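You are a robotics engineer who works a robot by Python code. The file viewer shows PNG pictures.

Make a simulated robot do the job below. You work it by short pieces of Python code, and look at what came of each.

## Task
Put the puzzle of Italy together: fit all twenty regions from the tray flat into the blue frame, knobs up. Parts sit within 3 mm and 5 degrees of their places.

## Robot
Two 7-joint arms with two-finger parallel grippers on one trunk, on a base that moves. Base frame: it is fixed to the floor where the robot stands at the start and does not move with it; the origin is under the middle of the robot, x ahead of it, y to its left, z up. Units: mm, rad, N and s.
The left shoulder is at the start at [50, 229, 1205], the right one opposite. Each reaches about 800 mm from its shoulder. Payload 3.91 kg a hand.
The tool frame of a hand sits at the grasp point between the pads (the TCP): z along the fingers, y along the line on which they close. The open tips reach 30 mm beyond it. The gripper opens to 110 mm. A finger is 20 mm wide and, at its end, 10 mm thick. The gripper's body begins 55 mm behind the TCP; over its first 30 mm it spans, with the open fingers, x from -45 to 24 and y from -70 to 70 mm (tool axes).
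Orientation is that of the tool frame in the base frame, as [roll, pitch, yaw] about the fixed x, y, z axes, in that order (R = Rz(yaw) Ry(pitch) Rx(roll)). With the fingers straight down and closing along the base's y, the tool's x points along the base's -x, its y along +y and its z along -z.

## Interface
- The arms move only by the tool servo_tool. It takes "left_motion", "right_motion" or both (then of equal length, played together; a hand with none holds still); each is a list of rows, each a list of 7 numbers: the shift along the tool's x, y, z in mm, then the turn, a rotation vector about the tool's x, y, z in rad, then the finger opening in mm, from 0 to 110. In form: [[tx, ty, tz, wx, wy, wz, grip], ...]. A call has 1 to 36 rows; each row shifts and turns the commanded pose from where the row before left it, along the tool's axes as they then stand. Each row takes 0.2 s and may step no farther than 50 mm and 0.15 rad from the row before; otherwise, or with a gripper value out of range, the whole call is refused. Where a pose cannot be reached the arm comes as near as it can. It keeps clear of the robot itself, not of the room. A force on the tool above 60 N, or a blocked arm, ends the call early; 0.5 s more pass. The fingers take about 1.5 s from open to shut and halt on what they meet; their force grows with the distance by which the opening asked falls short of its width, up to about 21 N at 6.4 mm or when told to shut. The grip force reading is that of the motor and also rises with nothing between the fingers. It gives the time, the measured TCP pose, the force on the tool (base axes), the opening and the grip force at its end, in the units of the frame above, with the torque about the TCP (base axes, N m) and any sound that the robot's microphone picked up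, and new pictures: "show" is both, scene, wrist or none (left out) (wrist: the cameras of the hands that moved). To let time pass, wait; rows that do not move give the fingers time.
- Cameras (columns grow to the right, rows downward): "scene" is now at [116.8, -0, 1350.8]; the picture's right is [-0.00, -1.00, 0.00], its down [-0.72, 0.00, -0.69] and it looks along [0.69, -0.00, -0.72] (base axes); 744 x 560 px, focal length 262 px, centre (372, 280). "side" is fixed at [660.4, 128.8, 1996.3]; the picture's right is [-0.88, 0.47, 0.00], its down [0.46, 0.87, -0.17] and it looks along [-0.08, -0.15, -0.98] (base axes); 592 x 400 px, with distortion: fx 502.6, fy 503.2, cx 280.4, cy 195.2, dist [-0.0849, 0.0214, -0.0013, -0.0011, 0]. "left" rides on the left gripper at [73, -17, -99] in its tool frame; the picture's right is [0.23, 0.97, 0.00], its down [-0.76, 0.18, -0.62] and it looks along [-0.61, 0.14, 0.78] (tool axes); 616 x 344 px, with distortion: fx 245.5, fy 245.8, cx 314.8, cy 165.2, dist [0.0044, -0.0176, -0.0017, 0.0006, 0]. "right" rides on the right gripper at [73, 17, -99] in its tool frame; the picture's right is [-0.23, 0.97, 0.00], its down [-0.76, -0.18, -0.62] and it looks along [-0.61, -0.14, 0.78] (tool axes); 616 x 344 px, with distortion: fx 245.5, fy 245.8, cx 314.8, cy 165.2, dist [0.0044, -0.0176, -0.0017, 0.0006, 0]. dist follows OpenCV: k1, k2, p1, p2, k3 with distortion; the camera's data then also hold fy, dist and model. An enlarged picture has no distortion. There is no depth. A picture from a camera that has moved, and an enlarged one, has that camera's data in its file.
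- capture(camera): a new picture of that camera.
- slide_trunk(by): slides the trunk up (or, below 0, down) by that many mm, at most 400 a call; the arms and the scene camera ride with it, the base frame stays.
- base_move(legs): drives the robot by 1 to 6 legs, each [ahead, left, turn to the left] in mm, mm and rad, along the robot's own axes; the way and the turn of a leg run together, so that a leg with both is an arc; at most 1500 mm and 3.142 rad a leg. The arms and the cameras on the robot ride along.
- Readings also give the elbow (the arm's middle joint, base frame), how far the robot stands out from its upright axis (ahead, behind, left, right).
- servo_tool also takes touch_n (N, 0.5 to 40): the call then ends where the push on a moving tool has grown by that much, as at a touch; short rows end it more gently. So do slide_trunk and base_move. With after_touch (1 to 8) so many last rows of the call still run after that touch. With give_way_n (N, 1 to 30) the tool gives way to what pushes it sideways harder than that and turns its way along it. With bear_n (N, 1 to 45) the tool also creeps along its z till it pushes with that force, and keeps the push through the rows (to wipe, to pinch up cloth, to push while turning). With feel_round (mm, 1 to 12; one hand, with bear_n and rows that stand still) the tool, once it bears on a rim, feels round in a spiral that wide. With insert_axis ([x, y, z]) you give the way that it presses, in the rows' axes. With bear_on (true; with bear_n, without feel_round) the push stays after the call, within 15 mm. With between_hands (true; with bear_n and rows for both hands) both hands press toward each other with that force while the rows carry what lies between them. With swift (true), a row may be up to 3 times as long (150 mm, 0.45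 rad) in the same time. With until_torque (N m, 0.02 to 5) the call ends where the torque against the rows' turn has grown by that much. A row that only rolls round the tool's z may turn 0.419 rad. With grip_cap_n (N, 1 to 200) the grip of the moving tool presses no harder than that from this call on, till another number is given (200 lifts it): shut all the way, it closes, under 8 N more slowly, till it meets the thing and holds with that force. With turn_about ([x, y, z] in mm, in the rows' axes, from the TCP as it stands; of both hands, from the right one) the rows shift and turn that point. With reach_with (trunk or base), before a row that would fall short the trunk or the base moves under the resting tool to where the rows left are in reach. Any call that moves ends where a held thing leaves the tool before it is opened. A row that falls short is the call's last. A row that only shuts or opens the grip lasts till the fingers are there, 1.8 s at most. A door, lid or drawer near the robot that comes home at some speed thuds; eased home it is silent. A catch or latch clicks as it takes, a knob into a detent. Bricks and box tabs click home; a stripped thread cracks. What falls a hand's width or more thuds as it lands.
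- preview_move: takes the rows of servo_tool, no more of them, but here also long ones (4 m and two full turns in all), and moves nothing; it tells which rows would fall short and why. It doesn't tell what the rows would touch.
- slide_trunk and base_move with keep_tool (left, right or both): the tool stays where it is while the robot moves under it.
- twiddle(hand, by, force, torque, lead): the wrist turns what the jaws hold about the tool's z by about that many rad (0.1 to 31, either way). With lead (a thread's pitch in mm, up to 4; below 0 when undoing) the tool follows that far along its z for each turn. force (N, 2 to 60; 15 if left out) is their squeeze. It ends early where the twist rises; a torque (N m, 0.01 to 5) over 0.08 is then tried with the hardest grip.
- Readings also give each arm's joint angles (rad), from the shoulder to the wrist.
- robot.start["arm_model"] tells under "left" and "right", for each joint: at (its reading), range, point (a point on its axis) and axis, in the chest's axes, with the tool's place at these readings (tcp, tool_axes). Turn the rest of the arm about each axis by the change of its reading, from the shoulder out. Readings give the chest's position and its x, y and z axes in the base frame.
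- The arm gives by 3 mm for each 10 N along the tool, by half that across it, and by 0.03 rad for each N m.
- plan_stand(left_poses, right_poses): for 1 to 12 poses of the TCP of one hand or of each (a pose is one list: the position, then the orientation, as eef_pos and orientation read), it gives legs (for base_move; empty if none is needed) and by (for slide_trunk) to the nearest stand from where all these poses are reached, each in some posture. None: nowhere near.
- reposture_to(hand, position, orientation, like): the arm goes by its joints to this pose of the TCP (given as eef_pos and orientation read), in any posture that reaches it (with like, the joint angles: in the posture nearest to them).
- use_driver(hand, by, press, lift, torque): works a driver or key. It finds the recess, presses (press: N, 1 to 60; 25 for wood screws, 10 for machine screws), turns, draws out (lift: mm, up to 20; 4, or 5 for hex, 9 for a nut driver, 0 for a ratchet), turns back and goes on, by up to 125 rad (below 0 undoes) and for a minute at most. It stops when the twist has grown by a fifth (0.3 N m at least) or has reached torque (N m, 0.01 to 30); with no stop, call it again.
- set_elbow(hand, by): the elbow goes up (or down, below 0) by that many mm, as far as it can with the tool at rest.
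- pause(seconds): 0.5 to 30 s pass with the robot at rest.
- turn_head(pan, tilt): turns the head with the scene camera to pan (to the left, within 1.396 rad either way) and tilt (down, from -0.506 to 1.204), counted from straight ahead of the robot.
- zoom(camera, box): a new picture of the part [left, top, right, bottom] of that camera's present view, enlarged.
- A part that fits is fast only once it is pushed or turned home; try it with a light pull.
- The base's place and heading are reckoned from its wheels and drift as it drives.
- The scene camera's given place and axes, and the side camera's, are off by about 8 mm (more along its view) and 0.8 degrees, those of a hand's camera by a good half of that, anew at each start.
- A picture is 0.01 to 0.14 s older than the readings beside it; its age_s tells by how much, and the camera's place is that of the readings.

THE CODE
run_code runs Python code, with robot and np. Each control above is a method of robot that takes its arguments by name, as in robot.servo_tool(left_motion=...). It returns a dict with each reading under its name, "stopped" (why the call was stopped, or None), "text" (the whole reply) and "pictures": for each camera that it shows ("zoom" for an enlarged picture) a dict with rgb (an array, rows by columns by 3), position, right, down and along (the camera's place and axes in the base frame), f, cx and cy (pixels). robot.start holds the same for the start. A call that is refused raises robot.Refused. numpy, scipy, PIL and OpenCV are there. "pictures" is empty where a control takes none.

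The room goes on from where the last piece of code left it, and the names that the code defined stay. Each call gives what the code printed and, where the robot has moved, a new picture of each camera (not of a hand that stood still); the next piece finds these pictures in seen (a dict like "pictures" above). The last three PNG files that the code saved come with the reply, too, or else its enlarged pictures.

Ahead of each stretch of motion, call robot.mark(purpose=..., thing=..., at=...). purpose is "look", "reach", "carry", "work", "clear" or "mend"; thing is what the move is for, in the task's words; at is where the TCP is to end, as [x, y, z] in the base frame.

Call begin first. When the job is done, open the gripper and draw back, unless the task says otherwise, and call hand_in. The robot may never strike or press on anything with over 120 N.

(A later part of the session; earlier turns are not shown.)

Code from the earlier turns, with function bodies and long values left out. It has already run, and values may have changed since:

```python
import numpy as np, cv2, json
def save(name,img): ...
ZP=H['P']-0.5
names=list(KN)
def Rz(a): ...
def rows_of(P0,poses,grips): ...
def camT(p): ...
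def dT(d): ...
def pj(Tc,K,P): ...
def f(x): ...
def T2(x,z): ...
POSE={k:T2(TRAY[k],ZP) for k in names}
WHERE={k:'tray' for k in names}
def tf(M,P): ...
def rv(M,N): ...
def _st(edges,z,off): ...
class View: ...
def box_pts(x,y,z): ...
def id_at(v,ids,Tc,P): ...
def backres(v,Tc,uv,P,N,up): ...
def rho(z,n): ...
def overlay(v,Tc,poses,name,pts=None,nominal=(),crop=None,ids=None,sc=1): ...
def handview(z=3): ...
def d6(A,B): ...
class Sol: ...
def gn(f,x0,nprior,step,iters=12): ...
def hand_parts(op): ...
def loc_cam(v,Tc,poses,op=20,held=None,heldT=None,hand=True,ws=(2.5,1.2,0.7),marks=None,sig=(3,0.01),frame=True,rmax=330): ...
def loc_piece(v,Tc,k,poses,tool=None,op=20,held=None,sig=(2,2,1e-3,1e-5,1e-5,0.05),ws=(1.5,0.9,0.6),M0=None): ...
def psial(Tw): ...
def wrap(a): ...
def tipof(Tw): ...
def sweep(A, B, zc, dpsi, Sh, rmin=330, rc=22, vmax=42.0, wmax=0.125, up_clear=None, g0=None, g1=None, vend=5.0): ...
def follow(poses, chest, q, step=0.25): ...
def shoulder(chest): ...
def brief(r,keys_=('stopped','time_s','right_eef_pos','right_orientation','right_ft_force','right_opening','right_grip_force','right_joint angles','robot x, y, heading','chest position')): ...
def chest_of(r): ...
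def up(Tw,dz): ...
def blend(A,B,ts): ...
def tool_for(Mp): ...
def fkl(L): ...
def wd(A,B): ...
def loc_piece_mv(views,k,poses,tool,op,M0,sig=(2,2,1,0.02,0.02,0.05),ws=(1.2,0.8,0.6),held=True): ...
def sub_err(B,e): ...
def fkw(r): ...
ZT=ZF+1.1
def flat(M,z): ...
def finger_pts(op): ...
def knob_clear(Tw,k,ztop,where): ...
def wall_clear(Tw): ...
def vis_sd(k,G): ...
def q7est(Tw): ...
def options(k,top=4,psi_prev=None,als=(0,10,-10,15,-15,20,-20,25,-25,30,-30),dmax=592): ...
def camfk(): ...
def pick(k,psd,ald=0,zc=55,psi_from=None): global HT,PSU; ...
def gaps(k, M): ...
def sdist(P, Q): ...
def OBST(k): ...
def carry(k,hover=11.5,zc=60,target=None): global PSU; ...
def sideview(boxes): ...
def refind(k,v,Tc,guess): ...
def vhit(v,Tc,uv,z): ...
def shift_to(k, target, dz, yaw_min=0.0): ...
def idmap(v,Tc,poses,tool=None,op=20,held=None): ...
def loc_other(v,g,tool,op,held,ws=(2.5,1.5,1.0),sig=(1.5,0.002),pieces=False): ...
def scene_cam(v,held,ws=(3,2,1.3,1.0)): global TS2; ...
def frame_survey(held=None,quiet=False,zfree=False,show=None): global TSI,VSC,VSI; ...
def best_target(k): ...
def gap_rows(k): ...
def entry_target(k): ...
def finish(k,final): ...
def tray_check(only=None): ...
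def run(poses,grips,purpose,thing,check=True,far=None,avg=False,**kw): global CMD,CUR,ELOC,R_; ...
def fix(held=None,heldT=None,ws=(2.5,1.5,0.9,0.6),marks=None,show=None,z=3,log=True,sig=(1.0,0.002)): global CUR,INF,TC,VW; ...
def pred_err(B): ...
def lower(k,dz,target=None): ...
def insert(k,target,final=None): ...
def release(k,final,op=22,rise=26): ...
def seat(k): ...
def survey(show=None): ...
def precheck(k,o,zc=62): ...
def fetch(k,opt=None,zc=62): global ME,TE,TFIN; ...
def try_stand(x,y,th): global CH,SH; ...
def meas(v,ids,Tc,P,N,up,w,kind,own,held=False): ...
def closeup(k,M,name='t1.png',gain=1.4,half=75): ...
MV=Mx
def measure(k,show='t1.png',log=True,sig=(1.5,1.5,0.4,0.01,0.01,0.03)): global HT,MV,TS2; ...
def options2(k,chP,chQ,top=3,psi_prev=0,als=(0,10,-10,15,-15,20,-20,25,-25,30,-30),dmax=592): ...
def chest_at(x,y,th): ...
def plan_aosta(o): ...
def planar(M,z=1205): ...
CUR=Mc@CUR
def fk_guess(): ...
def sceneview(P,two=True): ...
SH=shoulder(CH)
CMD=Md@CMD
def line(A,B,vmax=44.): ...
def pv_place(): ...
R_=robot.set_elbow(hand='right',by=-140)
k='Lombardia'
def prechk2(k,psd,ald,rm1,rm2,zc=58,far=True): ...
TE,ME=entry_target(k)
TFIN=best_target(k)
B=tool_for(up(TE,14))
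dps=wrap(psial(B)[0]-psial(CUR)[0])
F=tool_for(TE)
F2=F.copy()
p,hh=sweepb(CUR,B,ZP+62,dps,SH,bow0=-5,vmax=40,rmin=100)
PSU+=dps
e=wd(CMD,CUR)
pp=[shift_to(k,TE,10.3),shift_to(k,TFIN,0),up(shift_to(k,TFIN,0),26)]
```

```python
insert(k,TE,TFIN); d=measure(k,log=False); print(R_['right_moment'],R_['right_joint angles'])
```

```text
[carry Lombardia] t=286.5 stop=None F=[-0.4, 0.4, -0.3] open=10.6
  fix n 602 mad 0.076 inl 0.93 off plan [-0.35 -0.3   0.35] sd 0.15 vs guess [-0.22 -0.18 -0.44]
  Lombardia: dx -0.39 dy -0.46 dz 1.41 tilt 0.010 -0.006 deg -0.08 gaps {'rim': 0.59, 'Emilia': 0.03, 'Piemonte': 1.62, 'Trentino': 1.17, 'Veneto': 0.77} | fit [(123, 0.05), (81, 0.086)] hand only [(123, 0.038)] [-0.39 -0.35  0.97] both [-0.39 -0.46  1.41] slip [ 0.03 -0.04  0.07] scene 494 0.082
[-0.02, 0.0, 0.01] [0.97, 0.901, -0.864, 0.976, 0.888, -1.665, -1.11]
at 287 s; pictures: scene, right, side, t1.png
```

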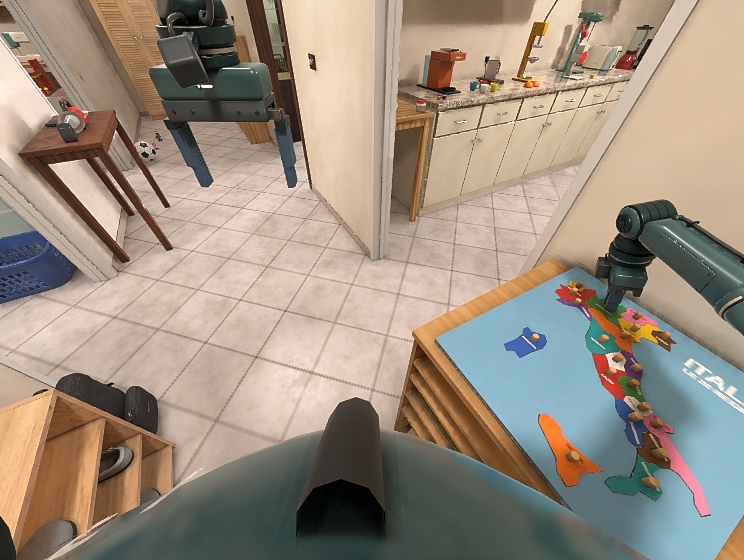

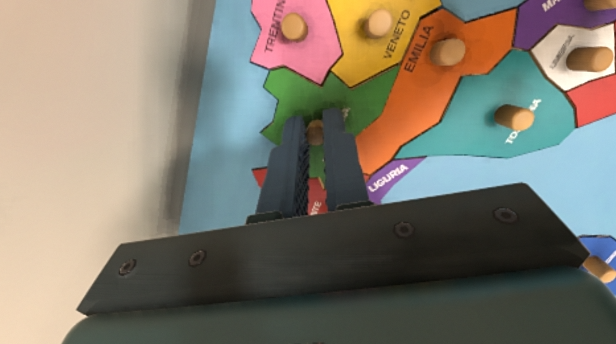

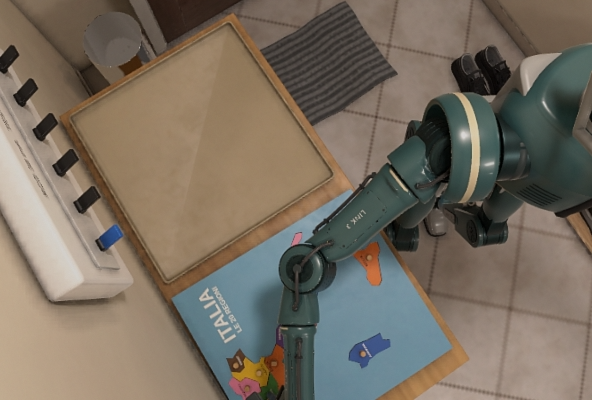

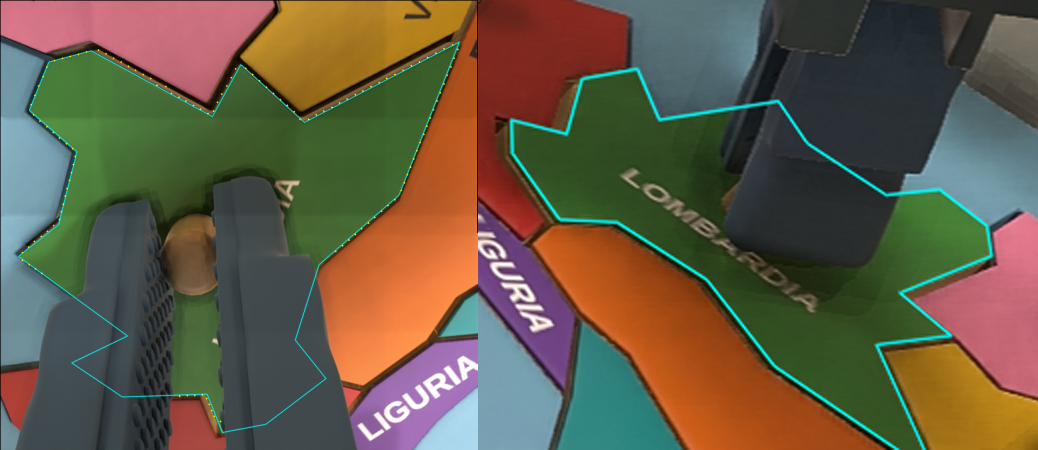

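```python
dz=MV[2,3]-ZT
Bd=shift_to(k,TFIN,0.1); pre=[shift_to(k,TFIN,max(dz*0.6,0.45)),Bd,Bd]
A=up(Bd,14); Eend=Bd.copy(); Eend[:3,:3]=Rz(0.6)@Bd[:3,:3]; Eend[:3,3]=np.array([640,60,1005])-25*Eend[:3,2]
ps,hs=sweepb(A,Eend,1005,0.6,SH,rmin=100,rc=45,bow0=0)
poses=pre+[up(Bd,3),up(Bd,9)]+ps; g=[0,0,22,22,22]+[22+38*float(np.clip((tipof(x)[2]-ZT-50)/70,0,1)) for x in ps]
print([np.round(tipof(x)).tolist() for x in poses], round(min(wall_clear(x) for x in poses)))
e=wd(CMD,CUR); t=robot.preview_move(right_motion=rows_of(CMD,[sub_err(x,e) for x in poses],g))['text']; print(t)
if 'every row' in t and min(wall_clear(x) for x in poses)>20:
    run(poses,g,'clear',k,check=False); POSE[k]=flat(TFIN,ZT); WHERE[k]='frame'; PSU+=0.6
    print(R_['right_joint angles'],R_['right_eef_pos'],R_['right_opening'])
```

```text
[[791.0, 341.0, 879.0], [791.0, 341.0, 878.0], [791.0, 341.0, 878.0], [791.0, 341.0, 881.0], [791.0, 341.0, 887.0], [791.0, 341.0, 899.0], [791.0, 341.0, 912.0], [791.0, 341.0, 931.0], [791.0, 341.0, 957.0], [786.0, 331.0, 985.0], [770.0, 301.0, 1000.0], [752.0, 267.0, 1005.0], [733.0, 232.0, 1005.0], [715.0, 199.0, 1005.0], [698.0, 168.0, 1005.0], [684.0, 141.0, 1005.0], [671.0, 118.0, 1005.0], [661.0, 99.0, 1005.0], [653.0, 84.0, 1005.0], [646.0, 72.0, 1005.0], [642.0, 64.0, 1005.0], [640.0, 60.0, 1005.0]] 32
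every row is in reach
[clear Lombardia] t=291.5 stop=None F=[-0.6, -0.3, 0.2] open=60.4
[0.876, 2.337, -1.227, 2.37, 1.445, -1.129, -1.442] [635.6, 59.3, 1027.0] 60.4
at 292 s; pictures: scene, right, side
```

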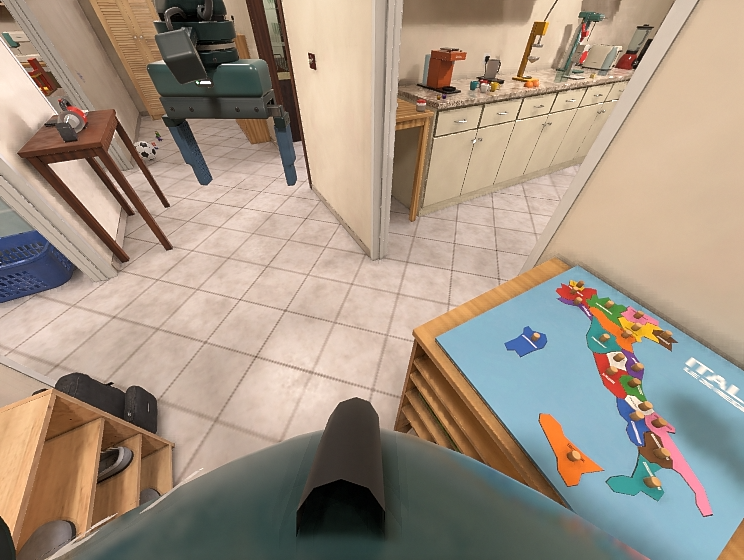

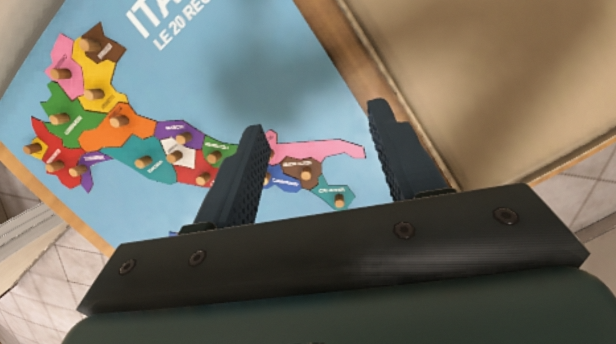

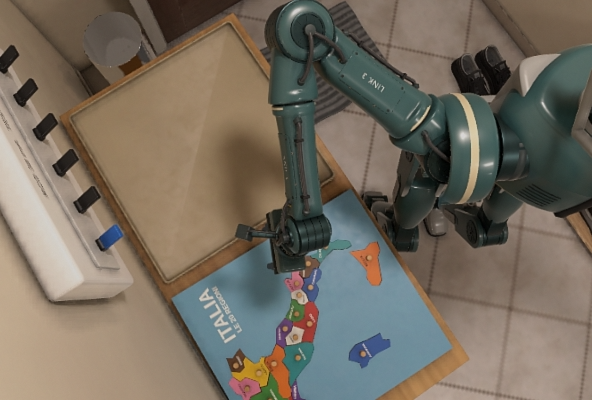

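```python
frame_survey(zfree=True)
z=lambda cam,b: robot.zoom(camera=cam,box=b)['pictures']['zoom']['rgb']
save('t1.png',np.hstack([z('scene',[550,265,690,370]),z('scene',[570,340,700,438])]))
save('t2.png',np.hstack([z('scene',[585,395,744,525]),z('scene',[490,315,640,495])][:1]+[cv2.resize(z('scene',[440,315,680,495]),(744,z('scene',[585,395,744,525]).shape[0]))]))
save('t3.png',np.vstack([z('right',[10,20,250,155]),z('right',[10,100,250,235])]))
print(sum(WHERE[n]=='frame' for n in names),len(names))
```

```text
Marche [(78, 0.06), (101, 0.054)] dx 0.09 dy 0.16 dz 0.07 tilt 0.004 -0.002 deg 0.26
    Emilia [(165, 0.07), (173, 0.047)] dx 0.16 dy 0.56 dz -0.08 tilt -0.000 -0.001 deg -0.19
    Piemonte [(173, 0.101), (11, 0.266)] dx -0.68 dy 0.24 dz 0.20 tilt -0.004 0.001 deg -0.11
    Trentino [(106, 0.082), (113, 0.059)] dx 0.31 dy -0.41 dz -0.03 tilt -0.000 -0.002 deg 0.22
    Puglia [(132, 0.04), (42, 0.047)] dx 0.48 dy 0.64 dz 0.06 tilt -0.002 -0.002 deg -0.03
    Liguria [(111, 0.06), (61, 0.068)] dx -0.20 dy -0.21 dz -0.24 tilt -0.004 -0.005 deg -0.42
    Sardegna [(84, 0.032), (163, 0.053)] dx -0.20 dy 0.47 dz -0.24 tilt -0.009 -0.007 deg -0.08
    Aosta [(43, 0.066), (0, 0)] dx -0.50 dy -0.17 dz -0.16 tilt -0.006 0.012 deg -0.37
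    Veneto [(151, 0.067), (170, 0.055)] dx 0.42 dy -0.17 dz -0.04 tilt -0.001 0.001 deg 0.10
    Friuli [(80, 0.109), (90, 0.08)] dx -0.00 dy -0.14 dz -0.25 tilt -0.018 -0.002 deg -0.33
    Abruzzo [(74, 0.069), (92, 0.089)] dx 0.26 dy 0.31 dz -0.00 tilt -0.000 -0.013 deg 0.30
    Calabria [(112, 0.048), (0, 0)] dx 0.01 dy -0.38 dz 0.07 tilt 0.010 -0.004 deg -0.15
    Campania [(107, 0.077), (83, 0.055)] dx -0.13 dy 0.06 dz -0.08 tilt 0.001 -0.002 deg 0.12
    Lombardia [(185, 0.082), (102, 0.061)] dx -0.27 dy 0.45 dz -0.03 tilt -0.003 -0.001 deg -0.24
    Sicilia [(133, 0.035), (178, 0.034)] dx 0.48 dy -0.10 dz -0.21 tilt 0.002 -0.005 deg -0.16
    Molise [(47, 0.044), (67, 0.069)] dx 0.30 dy -0.14 dz 0.00 tilt 0.002 -0.010 deg 0.37
    Basilicata [(84, 0.077), (0, 0)] dx 0.03 dy -0.56 dz 0.18 tilt -0.007 -0.010 deg 0.45
    Toscana [(165, 0.044), (165, 0.049)] dx -0.02 dy 0.02 dz 0.01 tilt 0.002 -0.005 deg 0.10
    Umbria [(65, 0.029), (82, 0.032)] dx -0.24 dy -0.43 dz -0.06 tilt -0.005 -0.004 deg -0.10
    Lazio [(149, 0.05), (158, 0.071)] dx 0.08 dy -0.62 dz -0.10 tilt -0.002 -0.006 deg 0.21
  seated:  | cams 592 0.072 610 0.109
20 20
at 292 s; pictures: t1.png, t2.png, t3.png
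```

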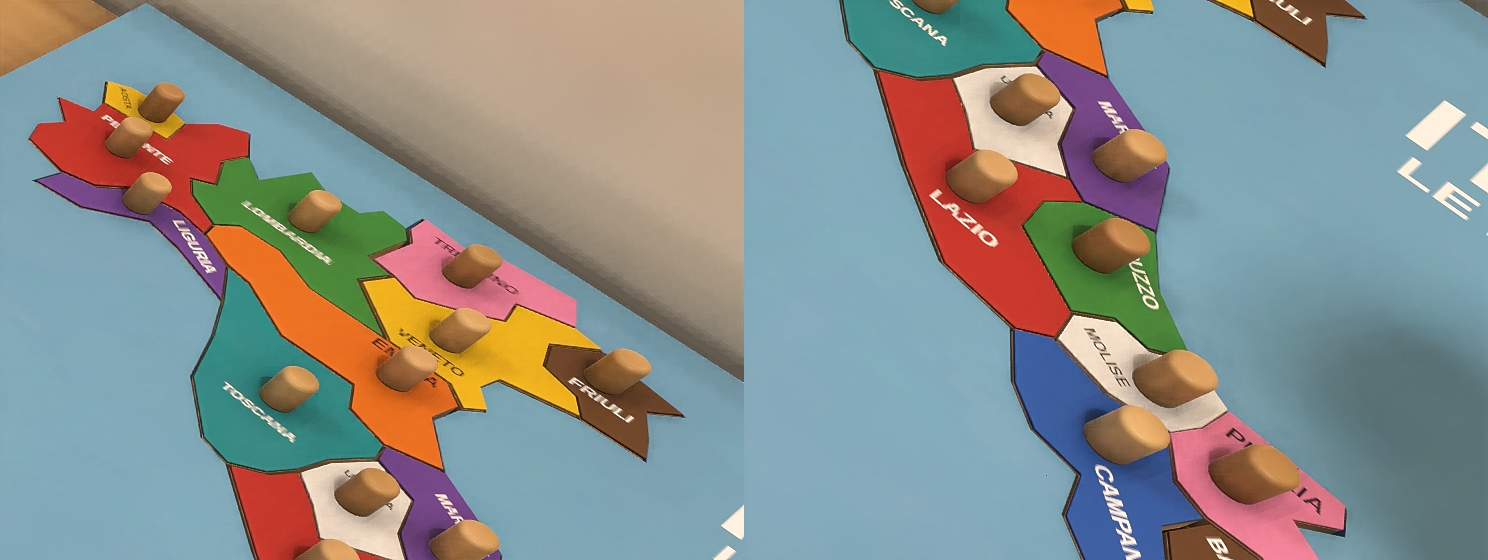

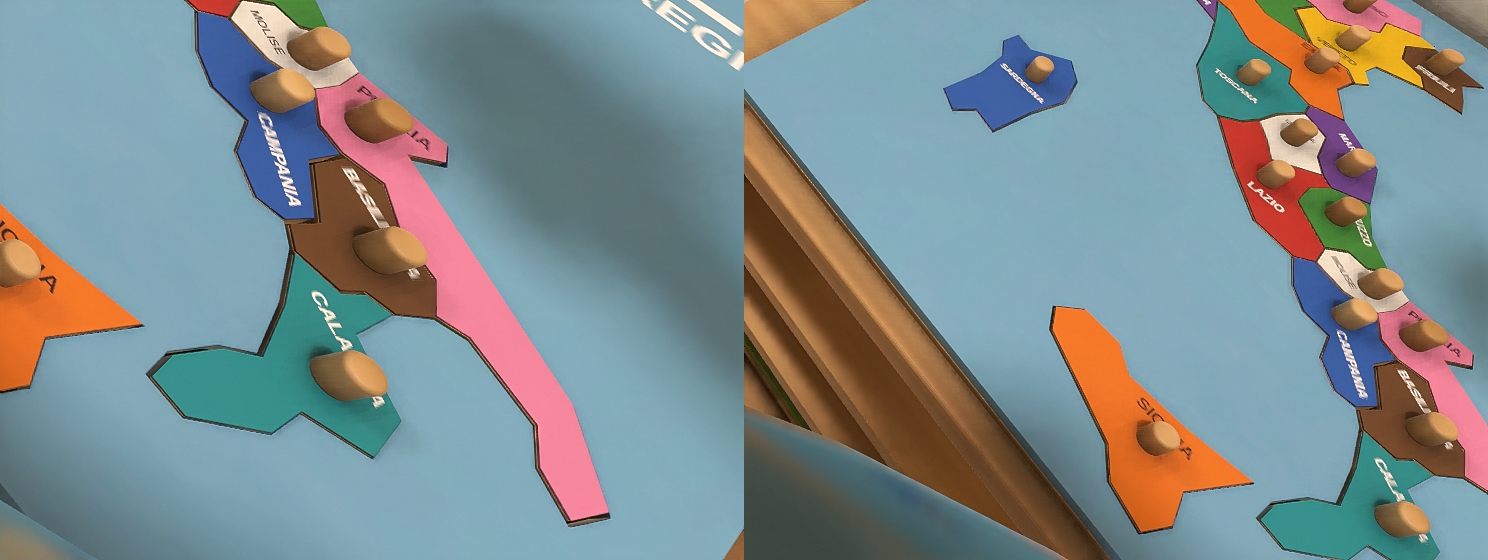

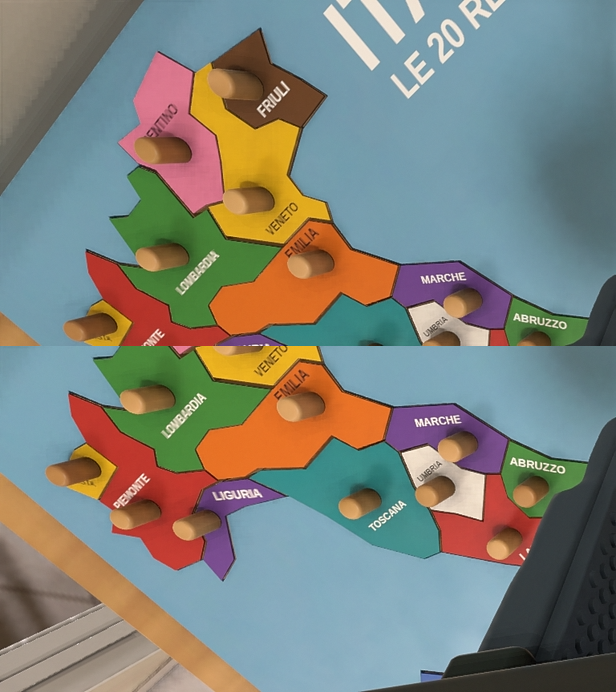

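Request:
hand_in()

```text
Handed in.
```

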